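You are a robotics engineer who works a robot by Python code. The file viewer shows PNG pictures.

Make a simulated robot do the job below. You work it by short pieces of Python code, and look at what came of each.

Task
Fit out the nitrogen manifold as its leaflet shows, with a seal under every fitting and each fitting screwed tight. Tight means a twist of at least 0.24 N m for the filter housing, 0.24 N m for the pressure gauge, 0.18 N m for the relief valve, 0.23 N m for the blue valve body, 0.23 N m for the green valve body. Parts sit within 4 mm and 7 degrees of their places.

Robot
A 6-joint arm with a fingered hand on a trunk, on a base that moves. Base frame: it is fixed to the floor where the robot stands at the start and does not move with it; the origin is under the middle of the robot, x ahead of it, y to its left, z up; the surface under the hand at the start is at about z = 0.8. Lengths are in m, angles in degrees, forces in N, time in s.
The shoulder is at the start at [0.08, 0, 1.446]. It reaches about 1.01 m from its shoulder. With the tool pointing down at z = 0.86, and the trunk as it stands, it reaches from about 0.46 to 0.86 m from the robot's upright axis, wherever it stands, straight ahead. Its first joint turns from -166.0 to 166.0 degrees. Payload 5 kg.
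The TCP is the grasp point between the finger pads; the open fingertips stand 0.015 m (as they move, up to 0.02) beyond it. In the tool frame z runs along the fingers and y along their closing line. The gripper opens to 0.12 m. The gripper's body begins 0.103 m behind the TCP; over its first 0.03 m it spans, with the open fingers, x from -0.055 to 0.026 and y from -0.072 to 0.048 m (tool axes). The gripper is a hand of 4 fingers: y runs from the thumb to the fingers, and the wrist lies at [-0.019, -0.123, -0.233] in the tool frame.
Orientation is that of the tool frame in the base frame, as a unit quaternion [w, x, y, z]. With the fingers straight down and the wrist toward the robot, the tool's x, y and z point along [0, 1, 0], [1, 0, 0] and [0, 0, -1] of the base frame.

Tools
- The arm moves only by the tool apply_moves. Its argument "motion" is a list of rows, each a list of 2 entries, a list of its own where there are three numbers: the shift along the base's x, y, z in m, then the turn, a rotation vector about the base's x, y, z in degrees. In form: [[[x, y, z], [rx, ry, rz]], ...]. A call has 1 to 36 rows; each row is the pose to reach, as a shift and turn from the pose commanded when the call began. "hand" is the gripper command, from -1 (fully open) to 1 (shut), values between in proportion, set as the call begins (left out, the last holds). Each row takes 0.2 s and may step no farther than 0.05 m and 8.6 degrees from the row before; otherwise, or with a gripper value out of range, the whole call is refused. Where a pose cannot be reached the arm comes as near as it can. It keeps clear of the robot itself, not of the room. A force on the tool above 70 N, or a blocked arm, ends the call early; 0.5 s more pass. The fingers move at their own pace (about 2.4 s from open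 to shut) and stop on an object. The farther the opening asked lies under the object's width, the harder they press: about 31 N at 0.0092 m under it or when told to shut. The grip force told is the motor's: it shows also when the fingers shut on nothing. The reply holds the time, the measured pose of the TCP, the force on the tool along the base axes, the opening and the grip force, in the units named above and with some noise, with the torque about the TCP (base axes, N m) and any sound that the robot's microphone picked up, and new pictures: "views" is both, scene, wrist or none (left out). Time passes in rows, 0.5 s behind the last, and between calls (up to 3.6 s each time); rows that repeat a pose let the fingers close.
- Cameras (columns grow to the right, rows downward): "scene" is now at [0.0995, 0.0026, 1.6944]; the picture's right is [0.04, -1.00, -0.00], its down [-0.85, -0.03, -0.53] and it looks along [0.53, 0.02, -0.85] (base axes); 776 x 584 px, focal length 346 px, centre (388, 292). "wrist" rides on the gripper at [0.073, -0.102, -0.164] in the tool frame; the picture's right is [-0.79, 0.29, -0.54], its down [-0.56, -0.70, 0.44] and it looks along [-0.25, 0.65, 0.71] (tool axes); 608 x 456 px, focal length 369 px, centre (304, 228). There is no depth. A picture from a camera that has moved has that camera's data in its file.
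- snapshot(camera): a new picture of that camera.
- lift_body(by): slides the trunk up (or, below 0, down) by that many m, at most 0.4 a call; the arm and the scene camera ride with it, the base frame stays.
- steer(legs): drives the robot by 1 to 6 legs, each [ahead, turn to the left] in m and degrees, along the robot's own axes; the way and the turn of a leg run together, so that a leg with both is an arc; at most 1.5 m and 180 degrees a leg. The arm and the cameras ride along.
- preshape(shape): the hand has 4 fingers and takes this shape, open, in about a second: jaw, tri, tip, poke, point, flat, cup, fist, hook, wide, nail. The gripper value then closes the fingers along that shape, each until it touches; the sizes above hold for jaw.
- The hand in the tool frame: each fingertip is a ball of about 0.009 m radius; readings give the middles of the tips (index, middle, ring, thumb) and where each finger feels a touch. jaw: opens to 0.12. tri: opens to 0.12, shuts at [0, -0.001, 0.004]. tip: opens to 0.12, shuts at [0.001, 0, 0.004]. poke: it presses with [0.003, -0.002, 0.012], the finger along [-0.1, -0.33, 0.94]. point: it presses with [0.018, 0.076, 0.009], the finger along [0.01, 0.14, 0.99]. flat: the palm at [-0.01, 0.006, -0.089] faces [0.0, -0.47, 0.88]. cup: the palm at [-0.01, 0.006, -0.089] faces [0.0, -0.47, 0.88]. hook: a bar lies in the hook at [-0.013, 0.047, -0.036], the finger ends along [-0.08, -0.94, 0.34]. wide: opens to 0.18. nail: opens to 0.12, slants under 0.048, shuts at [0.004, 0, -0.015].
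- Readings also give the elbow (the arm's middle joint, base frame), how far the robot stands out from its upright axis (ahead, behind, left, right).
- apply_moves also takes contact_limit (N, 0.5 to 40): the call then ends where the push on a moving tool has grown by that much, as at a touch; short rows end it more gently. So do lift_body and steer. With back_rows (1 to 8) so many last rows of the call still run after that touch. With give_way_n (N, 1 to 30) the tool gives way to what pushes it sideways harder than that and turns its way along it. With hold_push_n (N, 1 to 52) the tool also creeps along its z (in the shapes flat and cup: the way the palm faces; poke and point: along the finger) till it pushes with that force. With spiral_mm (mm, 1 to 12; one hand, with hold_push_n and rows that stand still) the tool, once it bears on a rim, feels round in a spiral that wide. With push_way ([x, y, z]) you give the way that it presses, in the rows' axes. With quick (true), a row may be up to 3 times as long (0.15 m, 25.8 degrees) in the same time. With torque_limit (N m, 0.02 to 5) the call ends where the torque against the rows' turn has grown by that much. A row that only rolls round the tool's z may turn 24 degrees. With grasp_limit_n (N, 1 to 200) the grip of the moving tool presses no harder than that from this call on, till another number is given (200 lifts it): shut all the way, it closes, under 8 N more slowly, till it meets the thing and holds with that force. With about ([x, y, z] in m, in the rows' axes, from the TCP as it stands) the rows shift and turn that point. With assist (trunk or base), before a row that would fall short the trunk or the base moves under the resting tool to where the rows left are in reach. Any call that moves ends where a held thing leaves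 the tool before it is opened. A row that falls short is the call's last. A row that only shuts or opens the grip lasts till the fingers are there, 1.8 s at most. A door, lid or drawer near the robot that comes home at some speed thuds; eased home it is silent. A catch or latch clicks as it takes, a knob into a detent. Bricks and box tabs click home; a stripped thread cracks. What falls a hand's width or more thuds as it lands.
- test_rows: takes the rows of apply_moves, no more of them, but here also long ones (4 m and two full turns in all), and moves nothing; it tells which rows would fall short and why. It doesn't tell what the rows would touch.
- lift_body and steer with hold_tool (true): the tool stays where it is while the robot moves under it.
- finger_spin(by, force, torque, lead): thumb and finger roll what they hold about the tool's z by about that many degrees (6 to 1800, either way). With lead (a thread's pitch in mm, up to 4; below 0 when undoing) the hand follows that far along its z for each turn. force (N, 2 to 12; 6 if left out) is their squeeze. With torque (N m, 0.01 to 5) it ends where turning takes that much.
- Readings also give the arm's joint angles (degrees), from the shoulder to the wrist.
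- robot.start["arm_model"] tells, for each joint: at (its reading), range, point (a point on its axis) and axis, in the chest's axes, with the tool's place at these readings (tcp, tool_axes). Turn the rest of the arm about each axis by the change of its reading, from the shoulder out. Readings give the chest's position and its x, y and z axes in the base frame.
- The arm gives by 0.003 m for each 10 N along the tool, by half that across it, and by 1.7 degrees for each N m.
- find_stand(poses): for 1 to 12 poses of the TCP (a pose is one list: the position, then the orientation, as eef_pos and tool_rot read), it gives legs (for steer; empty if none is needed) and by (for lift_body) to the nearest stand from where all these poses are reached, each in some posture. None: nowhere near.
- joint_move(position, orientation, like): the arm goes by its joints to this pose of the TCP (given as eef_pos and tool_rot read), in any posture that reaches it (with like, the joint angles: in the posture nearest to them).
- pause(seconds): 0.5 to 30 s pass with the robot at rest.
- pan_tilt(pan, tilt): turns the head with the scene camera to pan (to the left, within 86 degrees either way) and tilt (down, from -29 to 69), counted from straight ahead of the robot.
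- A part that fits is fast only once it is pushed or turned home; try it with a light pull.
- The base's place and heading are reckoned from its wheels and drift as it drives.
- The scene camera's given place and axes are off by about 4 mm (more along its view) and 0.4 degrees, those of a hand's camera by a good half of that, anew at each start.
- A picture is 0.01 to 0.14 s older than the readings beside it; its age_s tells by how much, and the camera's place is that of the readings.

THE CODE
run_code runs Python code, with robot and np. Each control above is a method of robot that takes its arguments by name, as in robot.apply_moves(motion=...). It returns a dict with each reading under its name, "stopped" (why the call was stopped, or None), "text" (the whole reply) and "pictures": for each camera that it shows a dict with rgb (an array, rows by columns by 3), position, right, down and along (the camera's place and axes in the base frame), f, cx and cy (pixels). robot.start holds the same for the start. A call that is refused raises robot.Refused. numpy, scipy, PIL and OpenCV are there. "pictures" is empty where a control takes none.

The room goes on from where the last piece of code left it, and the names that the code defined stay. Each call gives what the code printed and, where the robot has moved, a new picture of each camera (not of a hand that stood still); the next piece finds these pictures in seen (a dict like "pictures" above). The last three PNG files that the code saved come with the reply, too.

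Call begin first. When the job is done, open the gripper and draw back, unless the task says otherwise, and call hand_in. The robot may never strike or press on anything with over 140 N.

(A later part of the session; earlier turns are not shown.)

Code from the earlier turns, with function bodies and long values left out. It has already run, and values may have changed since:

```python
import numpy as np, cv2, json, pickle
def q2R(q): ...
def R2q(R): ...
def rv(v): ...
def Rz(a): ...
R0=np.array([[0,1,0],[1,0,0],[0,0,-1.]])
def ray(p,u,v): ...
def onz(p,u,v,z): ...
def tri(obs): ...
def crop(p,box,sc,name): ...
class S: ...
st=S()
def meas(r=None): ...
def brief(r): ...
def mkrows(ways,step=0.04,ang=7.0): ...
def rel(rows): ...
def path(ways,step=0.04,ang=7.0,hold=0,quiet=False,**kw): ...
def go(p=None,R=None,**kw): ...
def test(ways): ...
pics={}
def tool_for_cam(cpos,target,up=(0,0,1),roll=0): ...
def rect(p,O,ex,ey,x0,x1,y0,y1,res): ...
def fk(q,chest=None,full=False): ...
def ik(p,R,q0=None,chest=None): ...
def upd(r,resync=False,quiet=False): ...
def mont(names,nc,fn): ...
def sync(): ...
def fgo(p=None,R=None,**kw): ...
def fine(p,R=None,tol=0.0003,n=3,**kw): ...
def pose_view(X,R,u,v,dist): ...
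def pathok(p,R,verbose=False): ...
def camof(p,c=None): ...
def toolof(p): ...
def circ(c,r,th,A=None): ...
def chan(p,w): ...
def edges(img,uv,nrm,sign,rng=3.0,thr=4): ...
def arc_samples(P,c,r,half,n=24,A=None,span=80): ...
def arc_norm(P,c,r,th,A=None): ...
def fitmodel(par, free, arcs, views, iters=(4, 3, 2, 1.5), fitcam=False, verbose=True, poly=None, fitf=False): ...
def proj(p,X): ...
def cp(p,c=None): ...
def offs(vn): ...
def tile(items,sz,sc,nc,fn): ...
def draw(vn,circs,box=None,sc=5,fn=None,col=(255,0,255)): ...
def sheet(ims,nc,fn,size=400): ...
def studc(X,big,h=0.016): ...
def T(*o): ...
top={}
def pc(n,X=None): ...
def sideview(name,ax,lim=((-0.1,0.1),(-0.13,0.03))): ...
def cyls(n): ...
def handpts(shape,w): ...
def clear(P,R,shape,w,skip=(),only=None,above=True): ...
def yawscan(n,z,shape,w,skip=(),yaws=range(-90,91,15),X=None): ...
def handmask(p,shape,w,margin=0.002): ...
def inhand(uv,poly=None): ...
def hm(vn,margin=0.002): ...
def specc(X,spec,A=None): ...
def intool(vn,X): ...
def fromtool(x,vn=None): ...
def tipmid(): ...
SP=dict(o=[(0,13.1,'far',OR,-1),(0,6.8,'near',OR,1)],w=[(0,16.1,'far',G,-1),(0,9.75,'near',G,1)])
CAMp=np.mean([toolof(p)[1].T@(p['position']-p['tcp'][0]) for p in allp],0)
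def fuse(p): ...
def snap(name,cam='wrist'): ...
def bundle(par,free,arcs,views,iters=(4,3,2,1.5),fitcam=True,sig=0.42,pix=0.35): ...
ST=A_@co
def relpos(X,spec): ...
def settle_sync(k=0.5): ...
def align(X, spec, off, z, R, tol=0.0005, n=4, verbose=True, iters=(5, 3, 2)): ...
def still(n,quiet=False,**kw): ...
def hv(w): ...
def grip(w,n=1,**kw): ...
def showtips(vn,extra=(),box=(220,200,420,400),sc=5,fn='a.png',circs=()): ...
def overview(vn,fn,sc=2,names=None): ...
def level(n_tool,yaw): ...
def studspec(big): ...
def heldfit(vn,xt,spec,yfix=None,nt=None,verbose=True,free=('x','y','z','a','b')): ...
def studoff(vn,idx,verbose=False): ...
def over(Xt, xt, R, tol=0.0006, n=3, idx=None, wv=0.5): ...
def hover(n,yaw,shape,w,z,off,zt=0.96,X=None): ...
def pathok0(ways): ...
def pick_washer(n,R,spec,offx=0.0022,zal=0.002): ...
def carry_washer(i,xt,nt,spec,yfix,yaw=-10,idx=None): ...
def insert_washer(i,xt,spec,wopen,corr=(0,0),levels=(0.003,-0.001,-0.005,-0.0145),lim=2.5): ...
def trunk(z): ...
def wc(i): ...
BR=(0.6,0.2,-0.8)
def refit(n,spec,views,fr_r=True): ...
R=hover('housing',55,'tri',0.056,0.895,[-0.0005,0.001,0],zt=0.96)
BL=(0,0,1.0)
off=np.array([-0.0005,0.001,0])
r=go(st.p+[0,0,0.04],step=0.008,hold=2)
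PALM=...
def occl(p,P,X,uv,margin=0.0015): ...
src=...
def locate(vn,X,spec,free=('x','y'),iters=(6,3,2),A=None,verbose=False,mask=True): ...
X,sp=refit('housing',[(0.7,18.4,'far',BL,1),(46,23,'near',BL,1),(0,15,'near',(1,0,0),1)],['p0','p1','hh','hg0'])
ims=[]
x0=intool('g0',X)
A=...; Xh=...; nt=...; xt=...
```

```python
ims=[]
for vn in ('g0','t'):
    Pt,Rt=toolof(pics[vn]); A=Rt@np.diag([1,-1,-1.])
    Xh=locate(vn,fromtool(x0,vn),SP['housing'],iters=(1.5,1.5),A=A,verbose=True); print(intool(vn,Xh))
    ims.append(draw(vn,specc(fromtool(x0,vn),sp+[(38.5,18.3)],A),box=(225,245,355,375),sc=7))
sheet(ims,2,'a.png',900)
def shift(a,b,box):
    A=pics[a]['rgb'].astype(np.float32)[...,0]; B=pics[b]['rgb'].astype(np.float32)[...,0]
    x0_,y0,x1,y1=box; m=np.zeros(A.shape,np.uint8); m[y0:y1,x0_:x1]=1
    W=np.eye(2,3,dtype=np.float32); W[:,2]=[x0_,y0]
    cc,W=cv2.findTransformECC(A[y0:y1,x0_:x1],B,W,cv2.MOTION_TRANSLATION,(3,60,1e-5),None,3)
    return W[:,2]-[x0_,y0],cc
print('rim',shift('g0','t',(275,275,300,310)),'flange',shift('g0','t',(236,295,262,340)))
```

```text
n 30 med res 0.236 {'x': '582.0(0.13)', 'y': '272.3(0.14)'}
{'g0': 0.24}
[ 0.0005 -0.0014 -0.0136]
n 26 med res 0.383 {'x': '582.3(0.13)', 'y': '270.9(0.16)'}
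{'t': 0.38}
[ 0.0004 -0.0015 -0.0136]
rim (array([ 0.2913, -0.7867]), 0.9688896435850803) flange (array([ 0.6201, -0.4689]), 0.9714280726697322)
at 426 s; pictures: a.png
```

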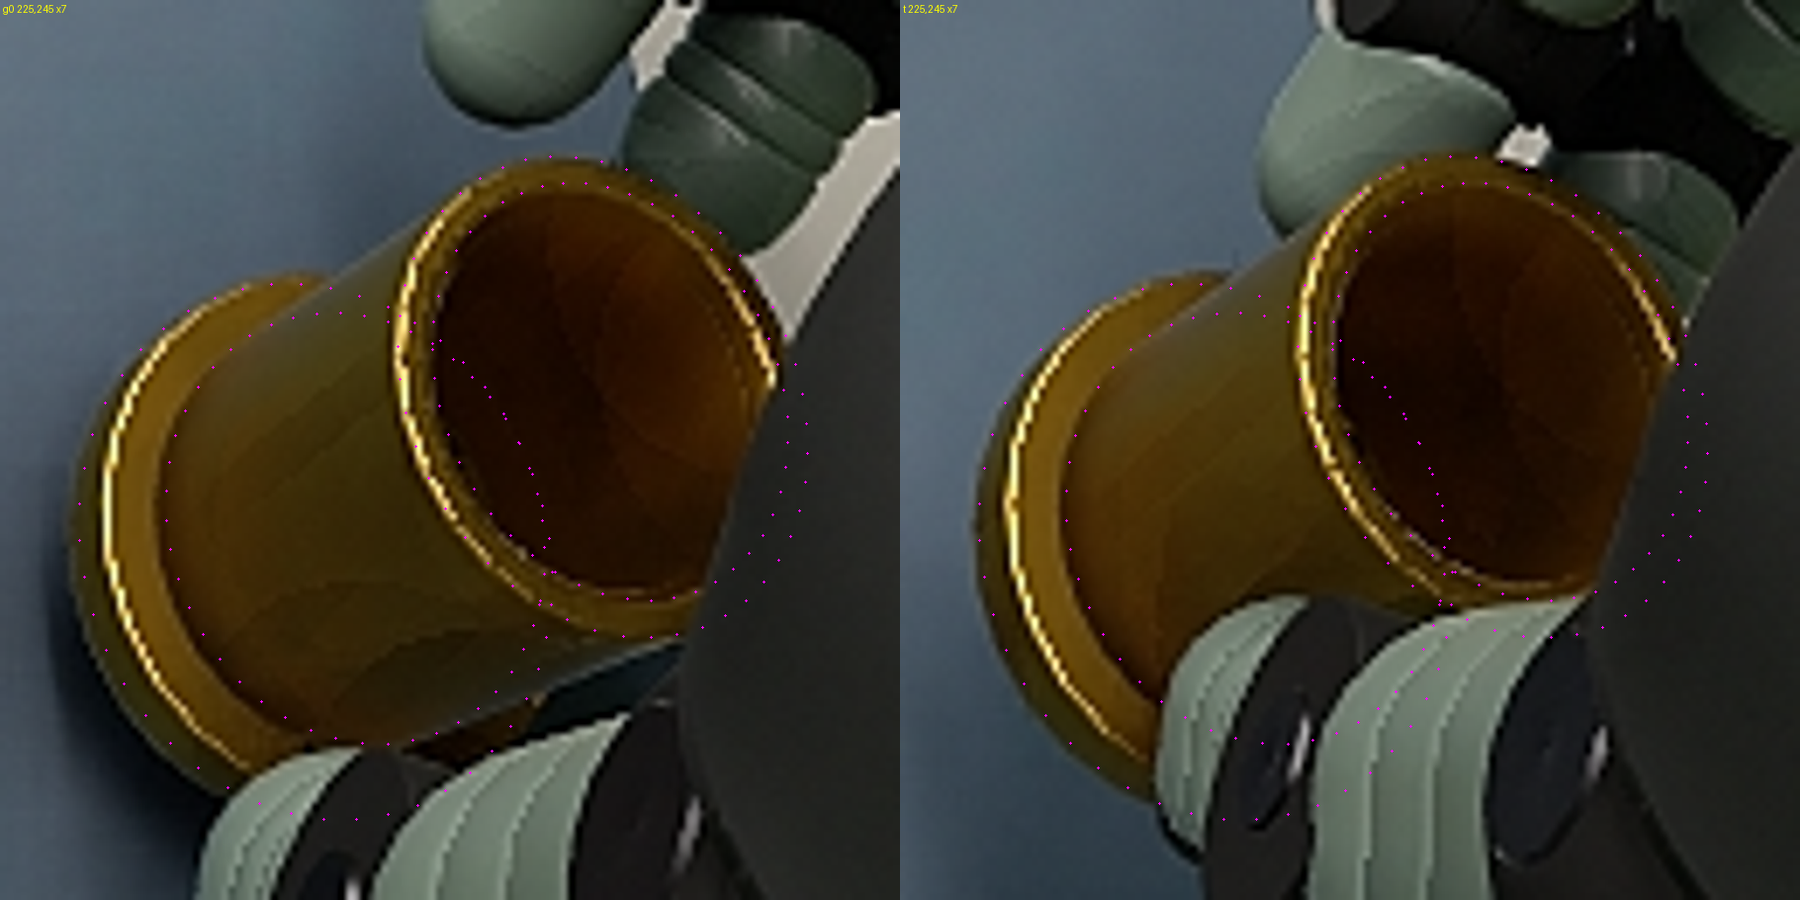

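```python
def yawrange(P,ch):
    out=[]
    q0,e=ik(np.array(P),R0,[-np.degrees(np.arctan2(P[1],P[0]-.08)),30,0,80,0,-80,0],chest=[0,0,ch])
    for sg in (-1,1):
        q=q0;last=0
        for y in range(5,140,5):
            q,e=ik(np.array(P),Rz(sg*y)@R0,q,chest=[0,0,ch])
            if e>1 or q[3]<22 or q[5]<-112: break
            last=sg*y
        out.append(last)
    return out
for i,z in ((0,0.92),(1,0.905),(2,0.91),(3,0.90),(4,0.90)):
    print(i,[(ch,yawrange([ST[i][0],ST[i][1],z],ch)) for ch in (1.28,1.32,1.36,1.40,1.44)])
```

```text
0 [(1.28, [-80, 95]), (1.32, [-75, 95]), (1.36, [-70, 90]), (1.4, [-65, 85]), (1.44, [-60, 75])]
1 [(1.28, [-100, 100]), (1.32, [-95, 95]), (1.36, [-90, 90]), (1.4, [-85, 85]), (1.44, [-75, 80])]
2 [(1.28, [-85, 100]), (1.32, [-110, 95]), (1.36, [-105, 90]), (1.4, [-100, 85]), (1.44, [-90, 75])]
3 [(1.28, [-95, 90]), (1.32, [-120, 85]), (1.36, [-110, 80]), (1.4, [-105, 75]), (1.44, [-100, 65])]
4 [(1.28, [-125, 75]), (1.32, [-120, 70]), (1.36, [-115, 65]), (1.4, [-105, 60]), (1.44, [-100, 50])]
at 426 s; pictures: none, as the robot has not moved
```

```python
xb=np.array([0.0003,-0.0009,0.0494])
go([st.p[0],st.p[1],0.975],step=0.02,quiet=True)
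R=Rz(65)@R0; tgt=ST[0]; P=tgt+[0,0,0.04]-R@xb
go([P[0]-0.03,P[1],0.975],R,step=0.025,quiet=True)
trunk(1.36)
go(P,R,step=0.01,hold=2,quiet=True); over(tgt+[0,0,0.03],xb,R,n=2)
brief(st.last)
Pt,Rt=toolof(pics['t']); A=Rt@np.diag([1,-1,-1.])
draw('t',specc(fromtool(x0+[0,0.0002,0],'t'),sp,A)+wc(0),box=(170,235,370,405),sc=5,fn='a.png')
```

```text
over 0 vis [0. 0. 0.] err [-1.5  0.5 -9.6] [-0.04 -0.07 -0.19]
  over 1 vis [0. 0. 0.] err [1.2 0.8 1.2] [-0.17 -0.1  -0.12]
  over 2 vis [0. 0. 0.] err [ 0.6 -0.8 -0.4] [-0.19 -0.22 -0.08]
t=435.7 p [0.7707 0.2177 0.9587] dR [ 0.3 -0.1 65.3] F [0.5, 0.7, -3.1] T [-0.01, 0.01, 0.01] open 0.0275 ff 19.7 stop: None
   | mean force: [-0.34, -0.39, -2.93]
   | touch: [[0.0095, 0.0152, 0.0046], [-0.0092, 0.0152, 0.0031], -, [0.0002, -0.0192, 0.0025]]
   | joints allow a turn about the tool's z of: [140.0, -30.0]
at 436 s; pictures: scene, wrist, a.png
```

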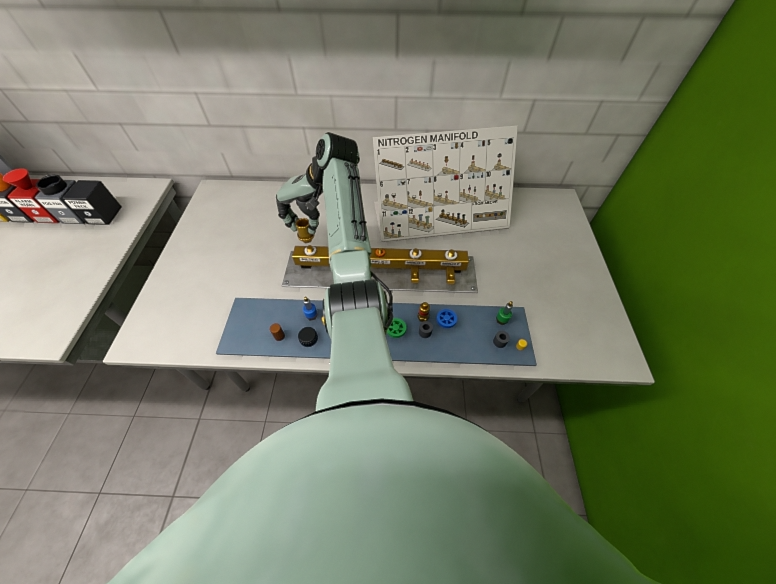

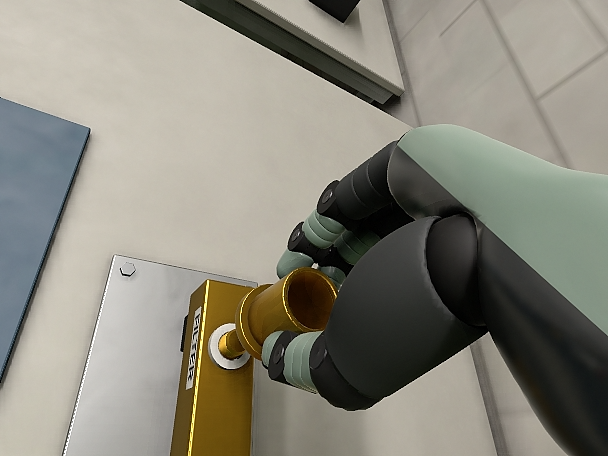

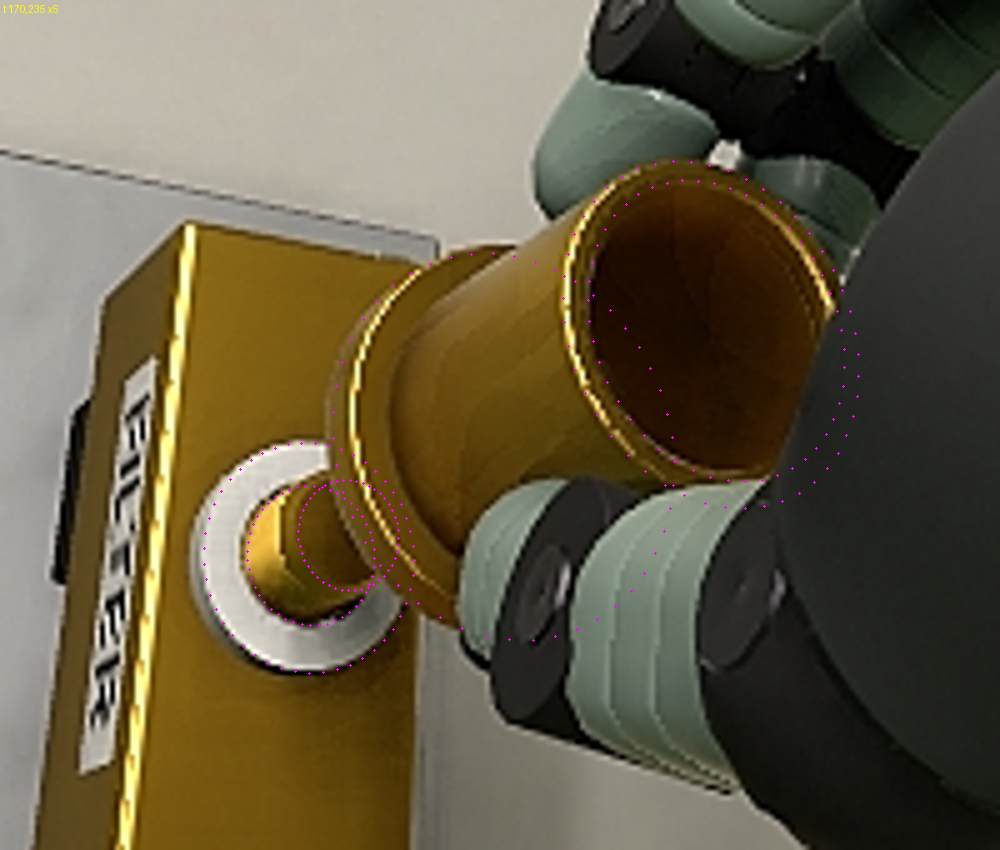

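```python
def where(xb,tgt):
    snap('t'); Pt,Rt=toolof(pics['t']); e=(Pt+Rt@xb-tgt)*1000; print('bottom-stud top mm',e.round(1),'yaw',round(yawof(Rt),1)); return e
def yawof(R): return np.degrees(np.arctan2(R[1,1],R[0,1]))
go(st.p+[0,0,-0.025],step=0.005,hold=2,quiet=True)
over(tgt+[0,0,0.004],xb,R,n=2)
r=go(st.p+[0,0,-0.018],step=0.001,contact_limit=4)
where(xb,tgt); r=upd(robot.pause(seconds=1.5))
```

```text
over 0 vis [0. 0. 0.] err [ 0.7 -1.4 -0.3] [-0.18 -0.18 -0.06]
  over 1 vis [0. 0. 0.] err [-0.  -0.  -1.2] [-0.2  -0.06 -0.07]
t=442.0 p [0.7713 0.2173 0.9188] dR [ 0.3  0.1 65.2] F [0.1, 0.3, -0.9] T [0.0, 0.01, 0.0] open 0.0268 ff 20.5 stop: stopped in row 17: the force on the tool changed by as much as was asked; the commanded pose now lies on the row's line, as far along as the tool got
   | touch: [[0.0075, 0.0155, 0.0057], [-0.0081, 0.0154, 0.0047], -, [-0.0003, -0.0193, 0.0036]]
   | joints allow a turn about the tool's z of: [140.0, -20.0]
   | stopped in row 17: the force on the tool changed by as much as was asked; the commanded pose now lies on the row's line, as far along as the tool got
bottom-stud top mm [-0.9  0.7 -8.9] yaw 65.1
t=443.5 p [0.7712 0.2174 0.9189] dR [ 0.3  0.1 65.2] F [-0.9, -1.2, -2.2] T [0.03, -0.01, -0.03] open 0.0268 ff 19.7 stop: None
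   | mean force: [-1.32, 0.02, -1.58]
   | touch: [[0.0082, 0.0153, 0.0046], [-0.0086, 0.0152, 0.0046], -, [0.0002, -0.0187, 0.0033]]
at 443 s; pictures: scene, wrist
```

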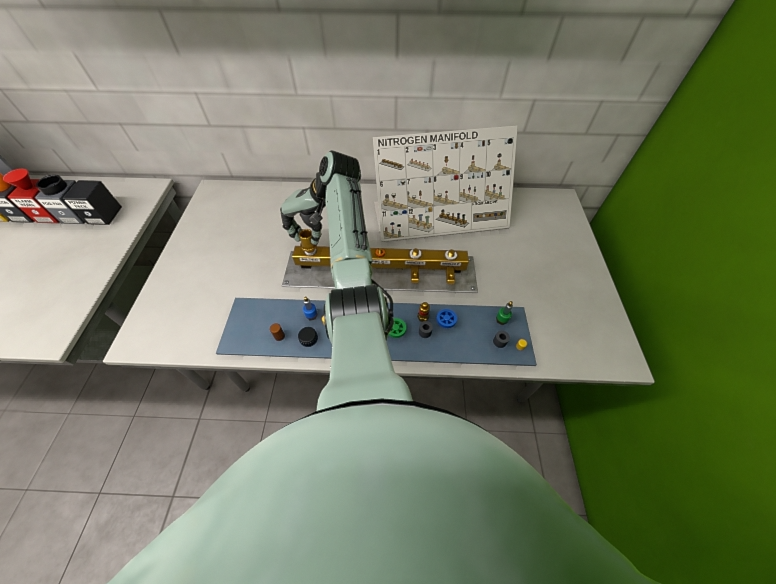

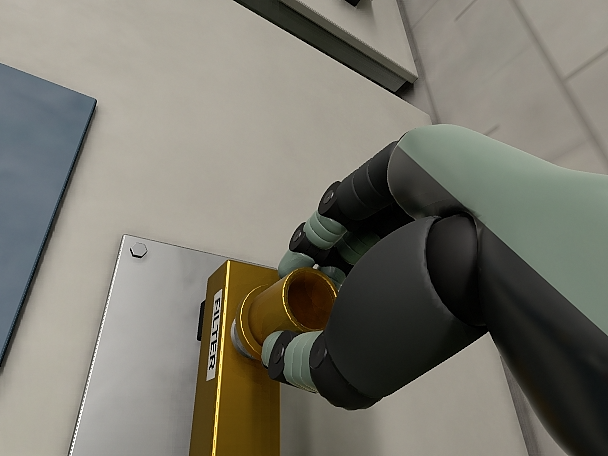

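```python
h11='''
def turnrows(deg,xa,step):
    a=st.R@np.array([xa[0],xa[1],0.]); n=max(1,int(np.ceil(abs(deg)/step-1e-9)))
    return [[(a-Rz(deg*i/n)@a).tolist(),[0,0,deg*i/n]] for i in range(1,n+1)]
def rep(r,tag=''):
    p,R=meas(r); ex=[l for l in r['text'].split('\\n') if l.split(':')[0] not in ('time_s','eef_pos','tool_rot','contact_force','wrist_torque','opening','finger_force','shape','fingertips','joint angles','elbow','trunk travel left (down, up)','robot x, y, heading','stands out','chest position','chest axes','head pan, tilt','touch','mean force',"joints allow a turn about the tool's z of") and l.strip() and not l.startswith('at ')]
    print(tag,'t%.1f'%r['time_s'],'p',(p*1000).round(1),'yaw %.1f'%yawof(R),'tilt',(R[:2,2]*57.3).round(1),'F',r.get('mean force',r['contact_force']),'T',r['wrist_torque'],'op',r['opening'],'ff',r['finger_force'],*ex)
def turn(deg,xa,step=5,hold=0,tag='',**kw):
    rows=turnrows(deg,xa,step); rows+=[rows[-1]]*hold
    r=robot.apply_moves(motion=rows,**kw); st.last=r; st.log.append({k:v for k,v in r.items() if k!='pictures'}); sync(); rep(r,tag); return r
def tq(n=6,dt=0.5):
    T=[];F=[]
    for i in range(n):
        r=upd(robot.pause(seconds=dt),quiet=True); T.append(r['wrist_torque']); F.append(r.get('mean force',r['contact_force']))
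    T=np.array(T); print('  mean T',T.mean(0).round(3),'Tz',T[:,2],'F',np.mean(F,0).round(1)); return T.mean(0)
'''
open('h11.py','w').write(h11); exec(h11)
r=still(6,hold_push_n=4,quiet=True); rep(r)
for k in range(4):
    r=turn(-30,xb,step=5,hold_push_n=4,torque_limit=0.2)
    if r['stopped']: break
tq()
```

```text
t444.8 p [771.2 217.4 918.6] yaw 65.2 tilt [-0.1  0.2] F [-1.55, 0.25, 0.96] T [0.01, 0.0, 0.01] op 0.0268 ff 19.6
 t446.6 p [771.4 216.9 918.5] yaw 35.5 tilt [0.1 0.1] F [-3.4, 2.5, 1.6] T [0.04, -0.01, 0.05] op 0.0271 ff 19.3
 t448.2 p [770.9 216.4 918.6] yaw 5.6 tilt [-0.   0.2] F [-0.9, 2.8, 1.4] T [0.02, -0.01, 0.0] op 0.0272 ff 20.1
 t449.8 p [771.  215.9 918.7] yaw -24.6 tilt [ 0.1 -0.1] F [-2.1, 1.5, 1.3] T [-0.02, -0.03, 0.05] op 0.0266 ff 20.5
 t451.4 p [770.2 214.8 918.7] yaw -54.6 tilt [0.2 0.1] F [-1.1, 2.3, 3.6] T [-0.01, 0.03, -0.01] op 0.0266 ff 19.8
  mean T [-0.028 -0.037  0.   ] Tz [ 0.04  0.01 -0.03 -0.01  0.01 -0.02] F [-0.5  0.8  2.2]
at 454 s; pictures: scene, wrist
```

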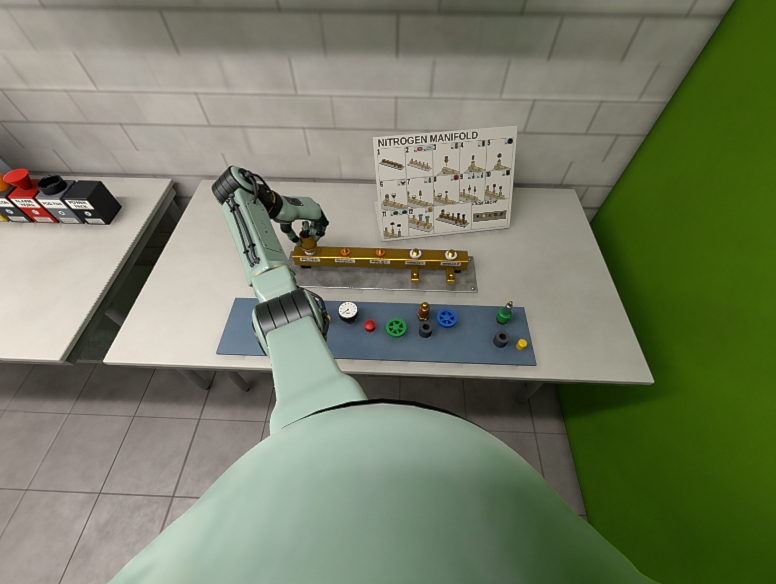

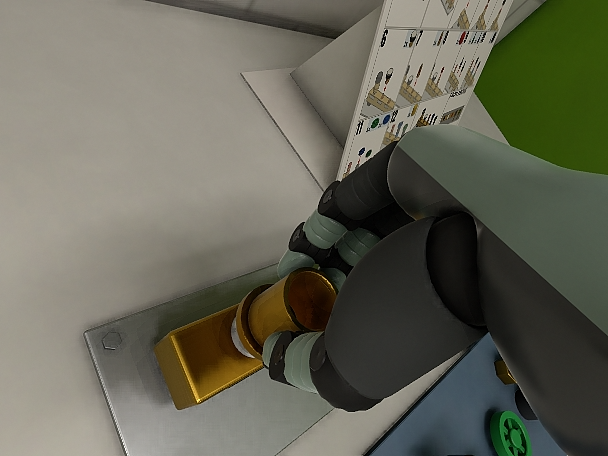

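```python
for k in range(4):
    r=robot.apply_moves(motion=[[[0,0,0.001],[0,0,0]]]*4); upd(r,resync=True,quiet=True); rep(r)
    if r['mean force'][2]<-5.5: break
r=still(8,hold_push_n=4,quiet=True); rep(r)
```

```text
t455.3 p [770.4 214.8 918.8] yaw -54.5 tilt [0.2 0.1] F [-1.65, 1.93, -0.32] T [-0.06, -0.01, 0.02] op 0.0269 ff 19.9
 t456.2 p [770.3 214.9 919. ] yaw -54.5 tilt [ 0.3 -0. ] F [-0.55, 1.28, -3.12] T [-0.06, -0.01, 0.01] op 0.0271 ff 19.5
 t457.1 p [770.5 214.6 919.1] yaw -54.5 tilt [0.2 0.1] F [-2.54, 1.4, -3.95] T [-0.03, 0.01, -0.03] op 0.0261 ff 20.1
 t458.0 p [771.1 215.7 919.6] yaw -54.6 tilt [-0.  -0.3] F [-2.59, 0.18, -5.19] T [-0.04, 0.01, 0.0] op 0.0257 ff 20.2
 t459.8 p [771.  215.9 919.1] yaw -54.5 tilt [0.1 0. ] F [-3.2, 0.16, 0.99] T [-0.05, 0.01, 0.02] op 0.026 ff 20.1
at 460 s; pictures: scene, wrist
```

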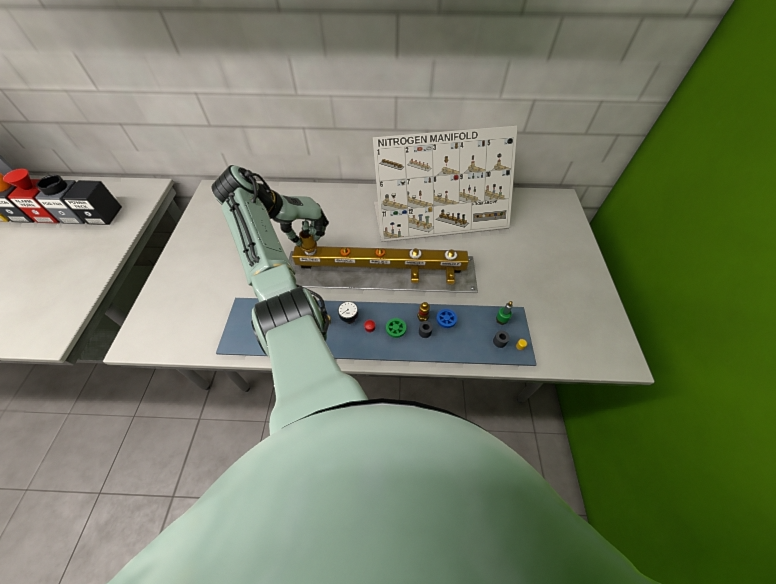

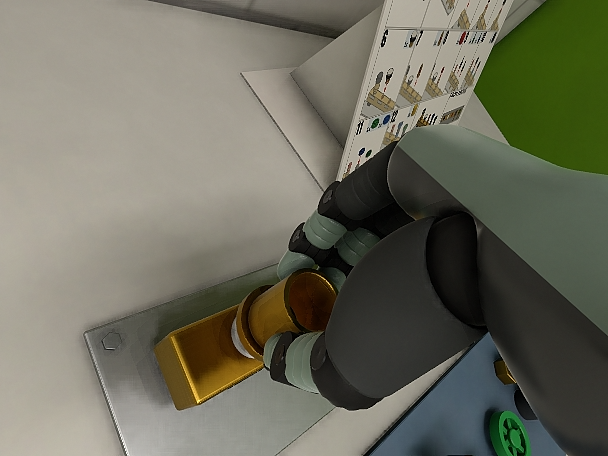

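```python
def regrip(axis,xa,z,yaw,wopen,gl=20,quiet=True):
    r=still(3,quiet=True,hand=hv(wopen))
    snap('t'); settle_sync(1.0)
    xa=np.array([xa[0],xa[1],0.]); y0=yawof(st.R); n=max(1,int(np.ceil(abs(yaw-y0)/7.5))); C=np.array([axis[0],axis[1],z])
    ways=[(C-Rz(y0+(yaw-y0)*i/n)@R0@xa,Rz(y0+(yaw-y0)*i/n)@R0) for i in range(1,n+1)]
    r=path(ways,ang=8,hold=2,quiet=True)
    assert not r['stopped']
    import io,contextlib
    with contextlib.redirect_stdout(io.StringIO()): e=over(C,xa,Rz(yaw)@R0,tol=0.0008,n=2)
    r=still(6,quiet=True,hand=1.0,grasp_limit_n=gl); rep(r,'grip'); print('   ',r.get('touch'))
    return r
zg=0.9186
for k in range(2):
    regrip(ST[0],xb,zg,65,0.056)
    r=turn(-120,xb,step=5,hold_push_n=4,torque_limit=0.15,tag='turn')
    if r['stopped']: break
tq()
```

```text
grip t470.5 p [771.6 216.  918.8] yaw 64.9 tilt [0.  0.1] F [-0.52, -1.17, 0.11] T [-0.03, 0.02, -0.01] op 0.0271 ff 20.0
    [[0.008, 0.0169, 0.004], [-0.0089, 0.015, 0.0041], None, [0.0007, -0.0187, 0.0032]]
turn t475.7 p [769.6 215.2 918. ] yaw -54.6 tilt [-0.1  0.2] F [-6.9, -1.1, 3.7] T [0.01, 0.01, 0.0] op 0.0272 ff 19.7
grip t486.6 p [771.8 217.5 917.7] yaw 64.7 tilt [0.2 0.2] F [0.26, 0.34, 0.14] T [0.0, 0.03, -0.02] op 0.0283 ff 19.9
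    [[0.0075, 0.0155, 0.004], [-0.0094, 0.0138, 0.004], None, [0.0007, -0.0186, 0.0031]]
turn t491.8 p [770.4 214.9 915.6] yaw -55.4 tilt [0. 0.] F [-5.2, -2.6, 4.2] T [0.01, 0.02, 0.04] op 0.027 ff 20.2
  mean T [-0.02   0.01   0.057] Tz [0.08 0.03 0.07 0.03 0.06 0.07] F [-4.5 -2.3  3.7]
at 495 s; pictures: scene, wrist
```

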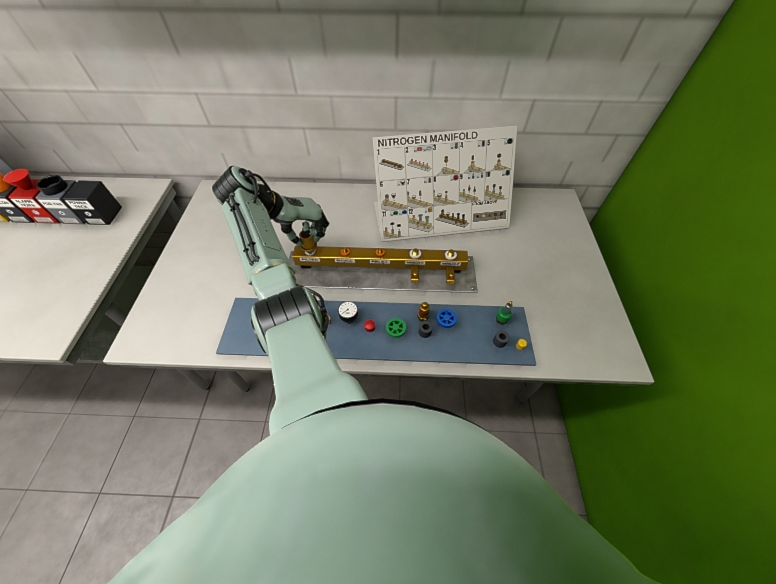

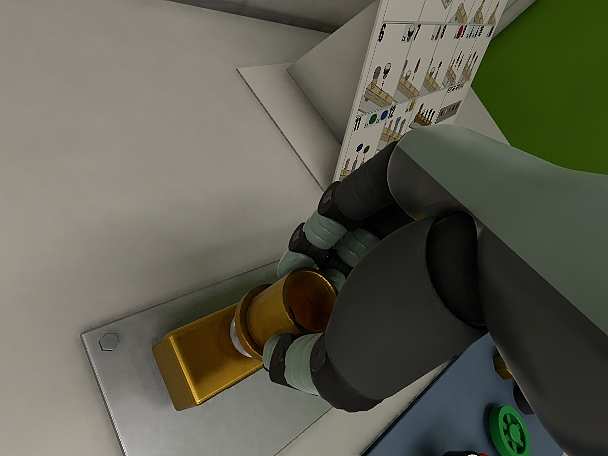

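```python
xa=np.array([0.001,-0.001,0])
regrip(ST[0],xb,0.9175,65,0.056)
for k in range(4):
    r=turn(-30,xa,step=3,hold_push_n=3,torque_limit=0.15,tag='turn')
    T_=tq(3)
    if r['stopped'] or T_[2]>0.12: break
```

```text
grip t503.7 p [771.6 217.  918. ] yaw 65.2 tilt [0.4 0. ] F [-0.19, -0.18, 0.04] T [-0.02, 0.02, 0.01] op 0.0263 ff 14.1
    [[0.0082, 0.0153, 0.0038], [-0.008, 0.015, 0.0047], None, [-0.0006, -0.019, 0.0037]]
turn t506.2 p [771.4 216.6 915.8] yaw 34.7 tilt [0.3 0.1] F [-0.2, -0.5, 3.7] T [-0.03, 0.01, 0.04] op 0.0272 ff 20.0
  mean T [-0.033  0.037  0.04 ] Tz [0.03 0.07 0.02] F [-0.4 -0.2  3.9]
turn t510.0 p [770.9 216.2 915.7] yaw 4.9 tilt [0.4 0.3] F [0.3, -0.2, 2.3] T [-0.03, -0.01, 0.06] op 0.0272 ff 20.0
  mean T [0.013 0.03  0.057] Tz [0.07 0.05 0.05] F [-0.5 -0.2  3.8]
turn t514.0 p [769.4 215.2 916.9] yaw -24.9 tilt [ 0.2 -0. ] F [-1.5, 1.1, 2.9] T [0.03, 0.04, 0.04] op 0.0264 ff 19.5
  mean T [0.023 0.027 0.02 ] Tz [0.05 0.01 0.  ] F [-2.2  0.5  2.7]
turn t517.9 p [769.  215.7 916.6] yaw -54.8 tilt [0.2 0.1] F [-0.6, 1.9, 3.2] T [0.0, -0.03, 0.02] op 0.0263 ff 19.5
  mean T [0.007 0.017 0.057] Tz [0.07 0.06 0.04] F [0.4 1.3 3. ]
at 519 s; pictures: scene, wrist
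```

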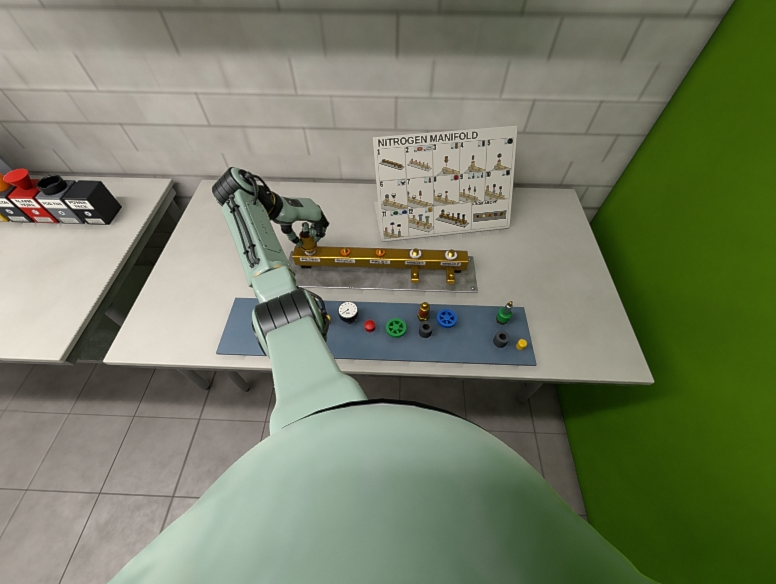

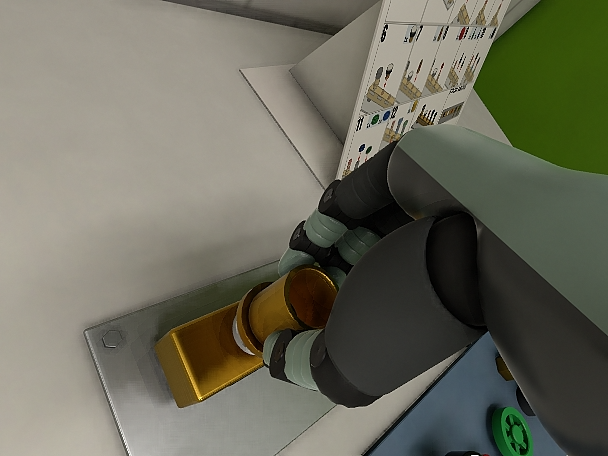

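```python
regrip(ST[0],xb,0.9170,65,0.056)
pics['o1']=pics['t']
X=np.array([ST[0][0],ST[0][1],0.9315])
for vn in ('o1',):
    Xn=locate(vn,X,SP['housing'],free=('z',),iters=(2,1.5),verbose=True)
draw('o1',specc(Xn,sp)+wc(0)[1:2],box=(205,245,355,395),sc=6,fn='a.png')
for k in range(4):
    r=turn(-30,xa,step=3,hold_push_n=3,torque_limit=0.15,tag='turn')
    T_=tq(3)
    if r['stopped'] or T_[2]>0.12: break
```

```text
grip t527.8 p [772.  217.  917.7] yaw 64.8 tilt [0. 0.] F [0.06, 0.28, 0.09] T [0.0, 0.02, 0.02] op 0.0272 ff 14.2
    [[0.008, 0.0159, 0.005], [-0.0077, 0.0141, 0.0039], None, [-0.0006, -0.0186, 0.0033]]
n 19 med res 0.592 {'z': '930.7(0.30)'}
{'o1': 0.59}
turn t530.2 p [770.8 216.1 917.4] yaw 35.0 tilt [ 0.3 -0.2] F [-0.1, -0.7, 3.7] T [0.02, 0.01, 0.0] op 0.0277 ff 19.3
  mean T [-0.013 -0.02   0.04 ] Tz [0.03 0.04 0.05] F [-0.4 -0.3  3.8]
turn t534.0 p [771.3 215.4 916.5] yaw 4.9 tilt [-0.   0.2] F [-0.4, -0.4, 4.2] T [-0.01, -0.02, 0.03] op 0.0273 ff 19.8
  mean T [ 0.007 -0.033  0.007] Tz [ 0.04 -0.02  0.  ] F [-0.4 -0.2  3.8]
turn t538.1 p [770.8 215.3 916.5] yaw -25.3 tilt [0.1 0.1] F [-0.4, -0.1, 2.4] T [-0.02, -0.04, 0.06] op 0.0268 ff 19.2
  mean T [-0.027  0.003  0.023] Tz [0.01 0.02 0.04] F [ 0.2 -0.4  2.4]
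turn t542.1 p [769.8 214.5 916.7] yaw -55.2 tilt [ 0.1 -0.2] F [0.8, 0.8, 2.2] T [-0.01, -0.04, 0.02] op 0.0268 ff 14.5
  mean T [-0.003  0.017  0.003] Tz [ 0.02  0.   -0.01] F [-2.1 -0.2  1.8]
at 544 s; pictures: scene, wrist, a.png
```

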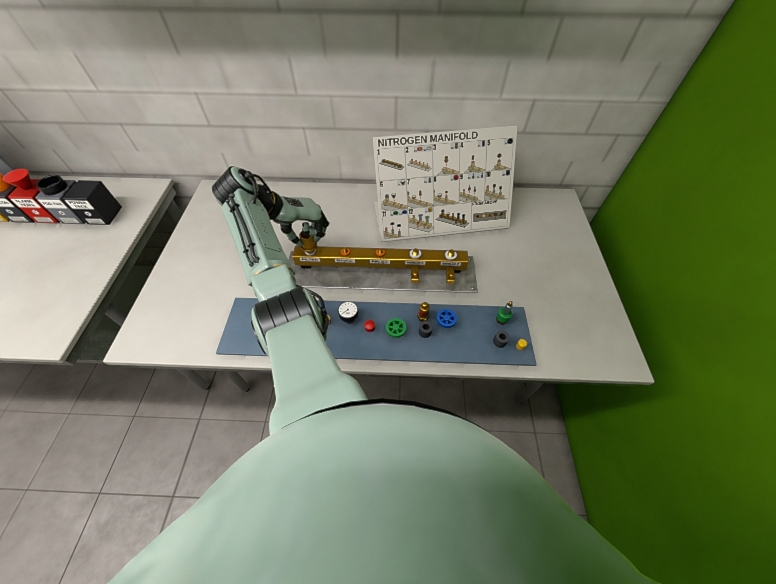

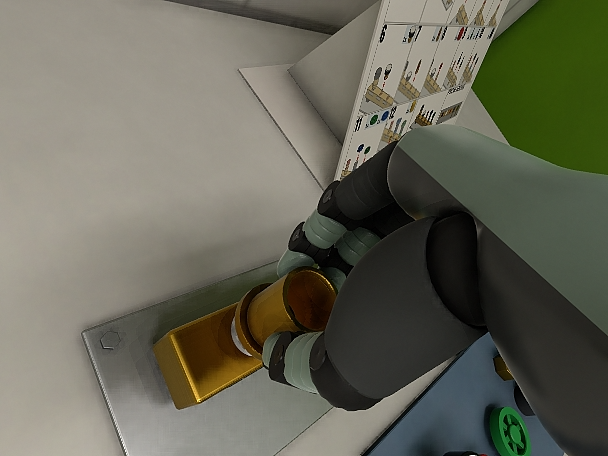

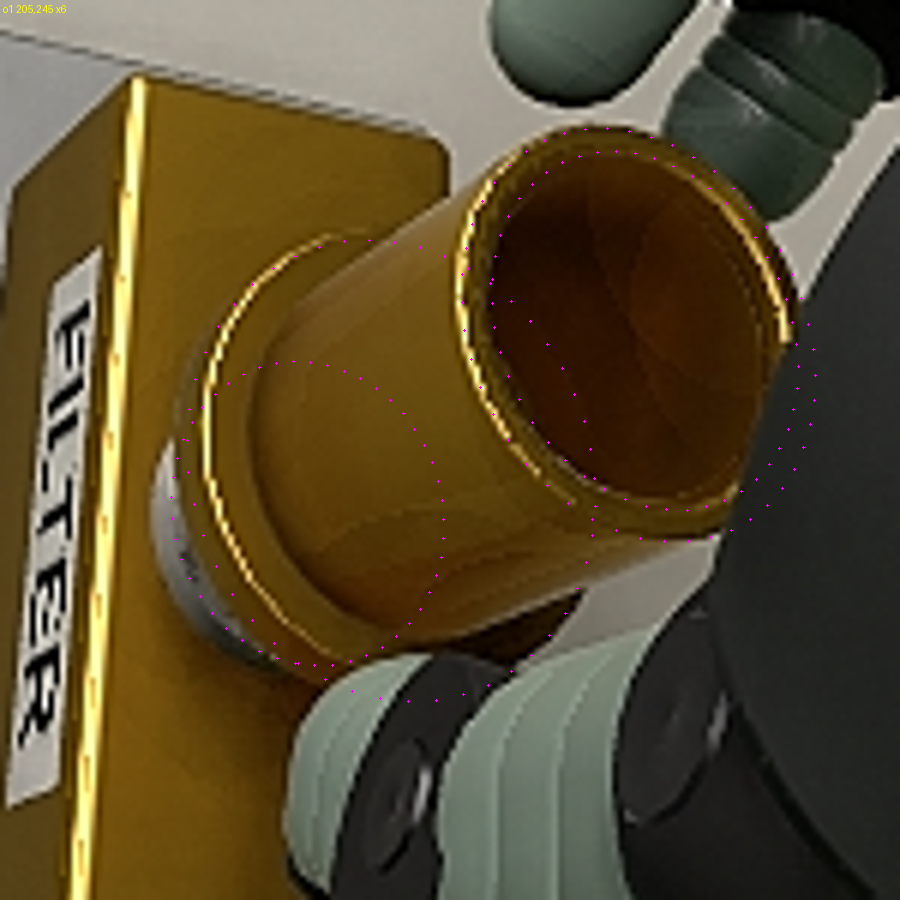

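```python
def stroke(axis,xg,xa,z,wopen,y0=65,tot=120,seg=30,step=3,push=3,tl=0.15,gl=20):
    regrip(axis,xg,z,y0,wopen,gl); done=0
    while done<tot:
        r=turn(-min(seg,tot-done),xa,step=step,hold_push_n=push,torque_limit=tl,tag='turn'); done+=seg
        if r['stopped'] or r['wrist_torque'][2]>0.1:
            T_=tq(4)
            if r['stopped'] or T_[2]>0.1: return True
    return False
for k in range(2):
    hit=stroke(ST[0],xb,xa,0.9165,0.056)
    if hit: break
```

```text
grip t553.6 p [772.  217.3 915.6] yaw 64.9 tilt [ 0.3 -0.2] F [0.0, 0.57, 0.01] T [0.03, 0.02, -0.01] op 0.0258 ff 18.2
    [[0.0091, 0.0151, 0.0048], [-0.0093, 0.0122, 0.0049], None, [-0.0003, -0.0195, 0.003]]
turn t556.0 p [772.1 216.6 915.3] yaw 35.0 tilt [ 0.3 -0.2] F [0.3, -0.3, 2.1] T [0.03, 0.01, 0.03] op 0.025 ff 19.9
turn t558.5 p [771.2 215.6 916.2] yaw 4.9 tilt [-0.1 -0.1] F [-0.5, -1.4, 2.3] T [0.0, -0.03, 0.03] op 0.0244 ff 20.3
turn t561.0 p [770.7 215.5 916.1] yaw -24.9 tilt [ 0.1 -0.2] F [0.3, -0.3, 3.2] T [0.0, -0.04, 0.02] op 0.0238 ff 19.6
turn t563.3 p [770.5 215.9 914.7] yaw -54.8 tilt [-0.  -0.3] F [-0.2, -2.1, 4.2] T [-0.1, -0.05, 0.04] op 0.0251 ff 20.7
grip t571.5 p [771.9 217.3 916.8] yaw 64.6 tilt [ 0.1 -0.1] F [0.36, 0.49, 0.02] T [0.03, 0.0, 0.01] op 0.0259 ff 14.2
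    [[0.0089, 0.0152, 0.0054], [-0.0076, 0.0141, 0.0043], None, [0.001, -0.0193, 0.0035]]
turn t574.0 p [771.4 217.1 916.6] yaw 34.6 tilt [ 0.1 -0.2] F [0.0, 0.0, 4.1] T [0.03, 0.02, 0.01] op 0.0254 ff 20.3
turn t576.5 p [772.4 215.1 916.3] yaw 4.9 tilt [0.1 0.1] F [0.5, 0.4, 4.5] T [0.0, -0.05, 0.03] op 0.0249 ff 19.8
turn t578.9 p [771.3 215.7 915.2] yaw -25.3 tilt [-0.3  0.1] F [-0.3, -1.0, 2.2] T [-0.05, -0.05, 0.08] op 0.0242 ff 20.2
turn t581.3 p [769.8 215.2 915.7] yaw -55.3 tilt [0.2 0.1] F [0.8, 0.1, 3.1] T [-0.03, -0.04, 0.04] op 0.0243 ff 19.4
at 581 s; pictures: scene, wrist
```

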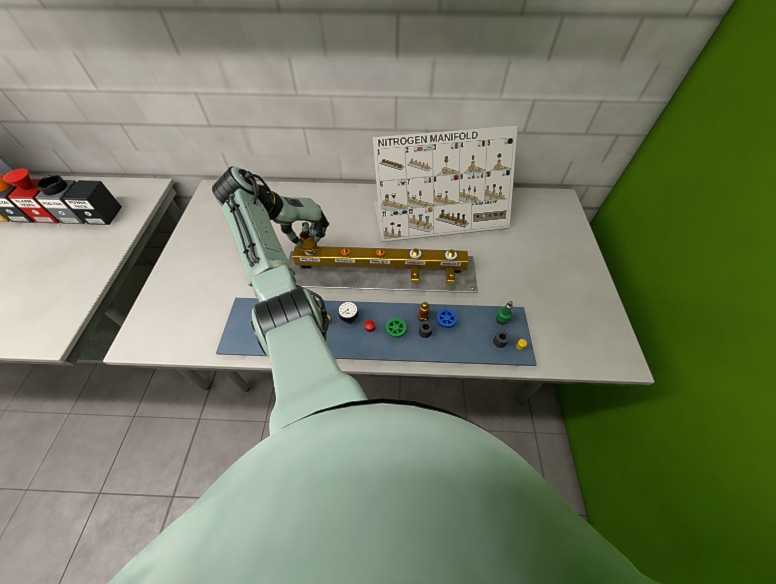

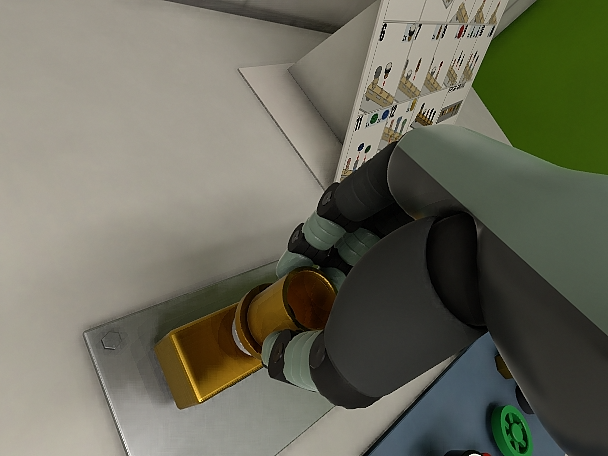

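```python
def release(wopen,up=0.06):
    still(3,quiet=True,hand=hv(wopen)); snap('t'); settle_sync(1.0)
    go(st.p+[0,0,up],step=0.01,quiet=True)
def sidelook(X,name,yaw=-35,tl=-38,d=0.25,u=190,v=150,zmin=0.925):
    R=rv([0,tl,0])@Rz(yaw)@R0; P=pose_view(X,R,u,v,d); print('side pose',P,clear(P,R,st.last['shape'],st.last['opening']))
    return P,R
top['housing']=np.array([ST[0][0],ST[0][1],0.930])
release(0.056)
for tl,d,v in ((-38,0.28,150),(-25,0.30,90),(-15,0.30,50)):
    P,R=sidelook(ST[0]-[0,0,0.01],'x',tl=tl,d=d,v=v); print(pathok0([(P,R)]), cp({**pics['t'],'position':P+R@CAMp})['position'])
```

```text
side pose [0.643  0.1817 0.8241] (np.float64(-0.018339895491166637), 'blue')
True [0.5104 0.298  0.9271]
side pose [0.6018 0.1816 0.8233] (np.float64(-0.01453249557849907), 'blue')
True [0.4958 0.2979 0.9535]
side pose [0.5844 0.1771 0.83  ] (np.float64(-0.006356128879269724), 'cap')
True [0.5027 0.2933 0.9768]
at 585 s; pictures: scene, wrist
```

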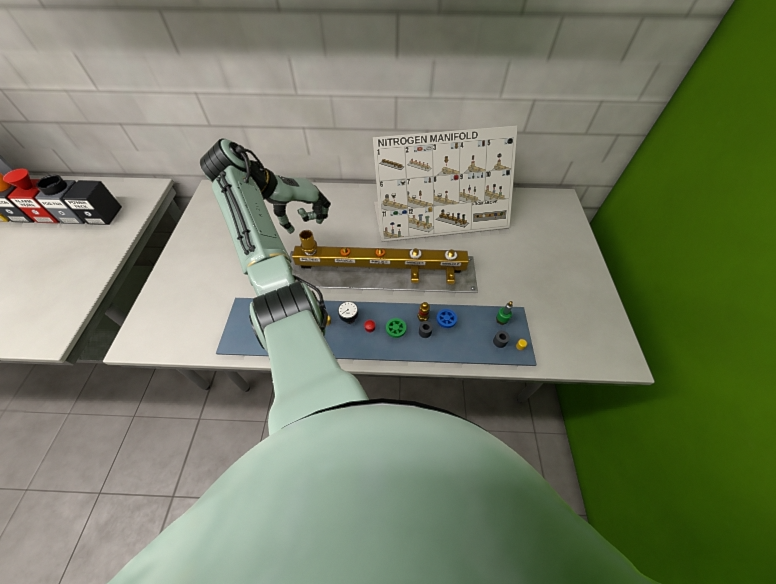

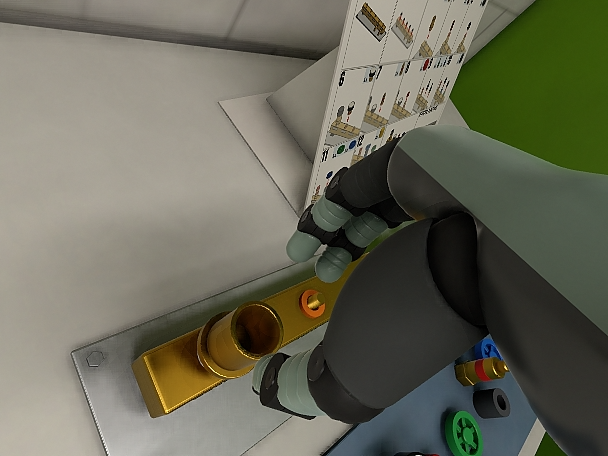

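```python
P,R=sidelook(ST[0]+[0,0,0.01],'x',yaw=-35,tl=-25,d=0.36,u=190,v=190); 
go([0.68,0.2,0.99],quiet=True); assert pathok0([(P,R)]); go(P,R,hold=2,quiet=True); snap('hs1')
Xn=locate('hs1',top['housing'],SP['housing'][:1],free=('z',),iters=(2,1.5),verbose=True)
draw('hs1',specc(Xn,sp)+wc(0)[1:2],sc=10,fn='a.png'); Ph,Rh=P,R
```

```text
side pose [0.5857 0.2093 0.9383] (np.float64(0.037423410156757035), 'blue')
n 24 med res 0.236 {'z': '929.4(0.16)'}
{'hs1': 0.24}
at 588 s; pictures: scene, wrist, a.png
```

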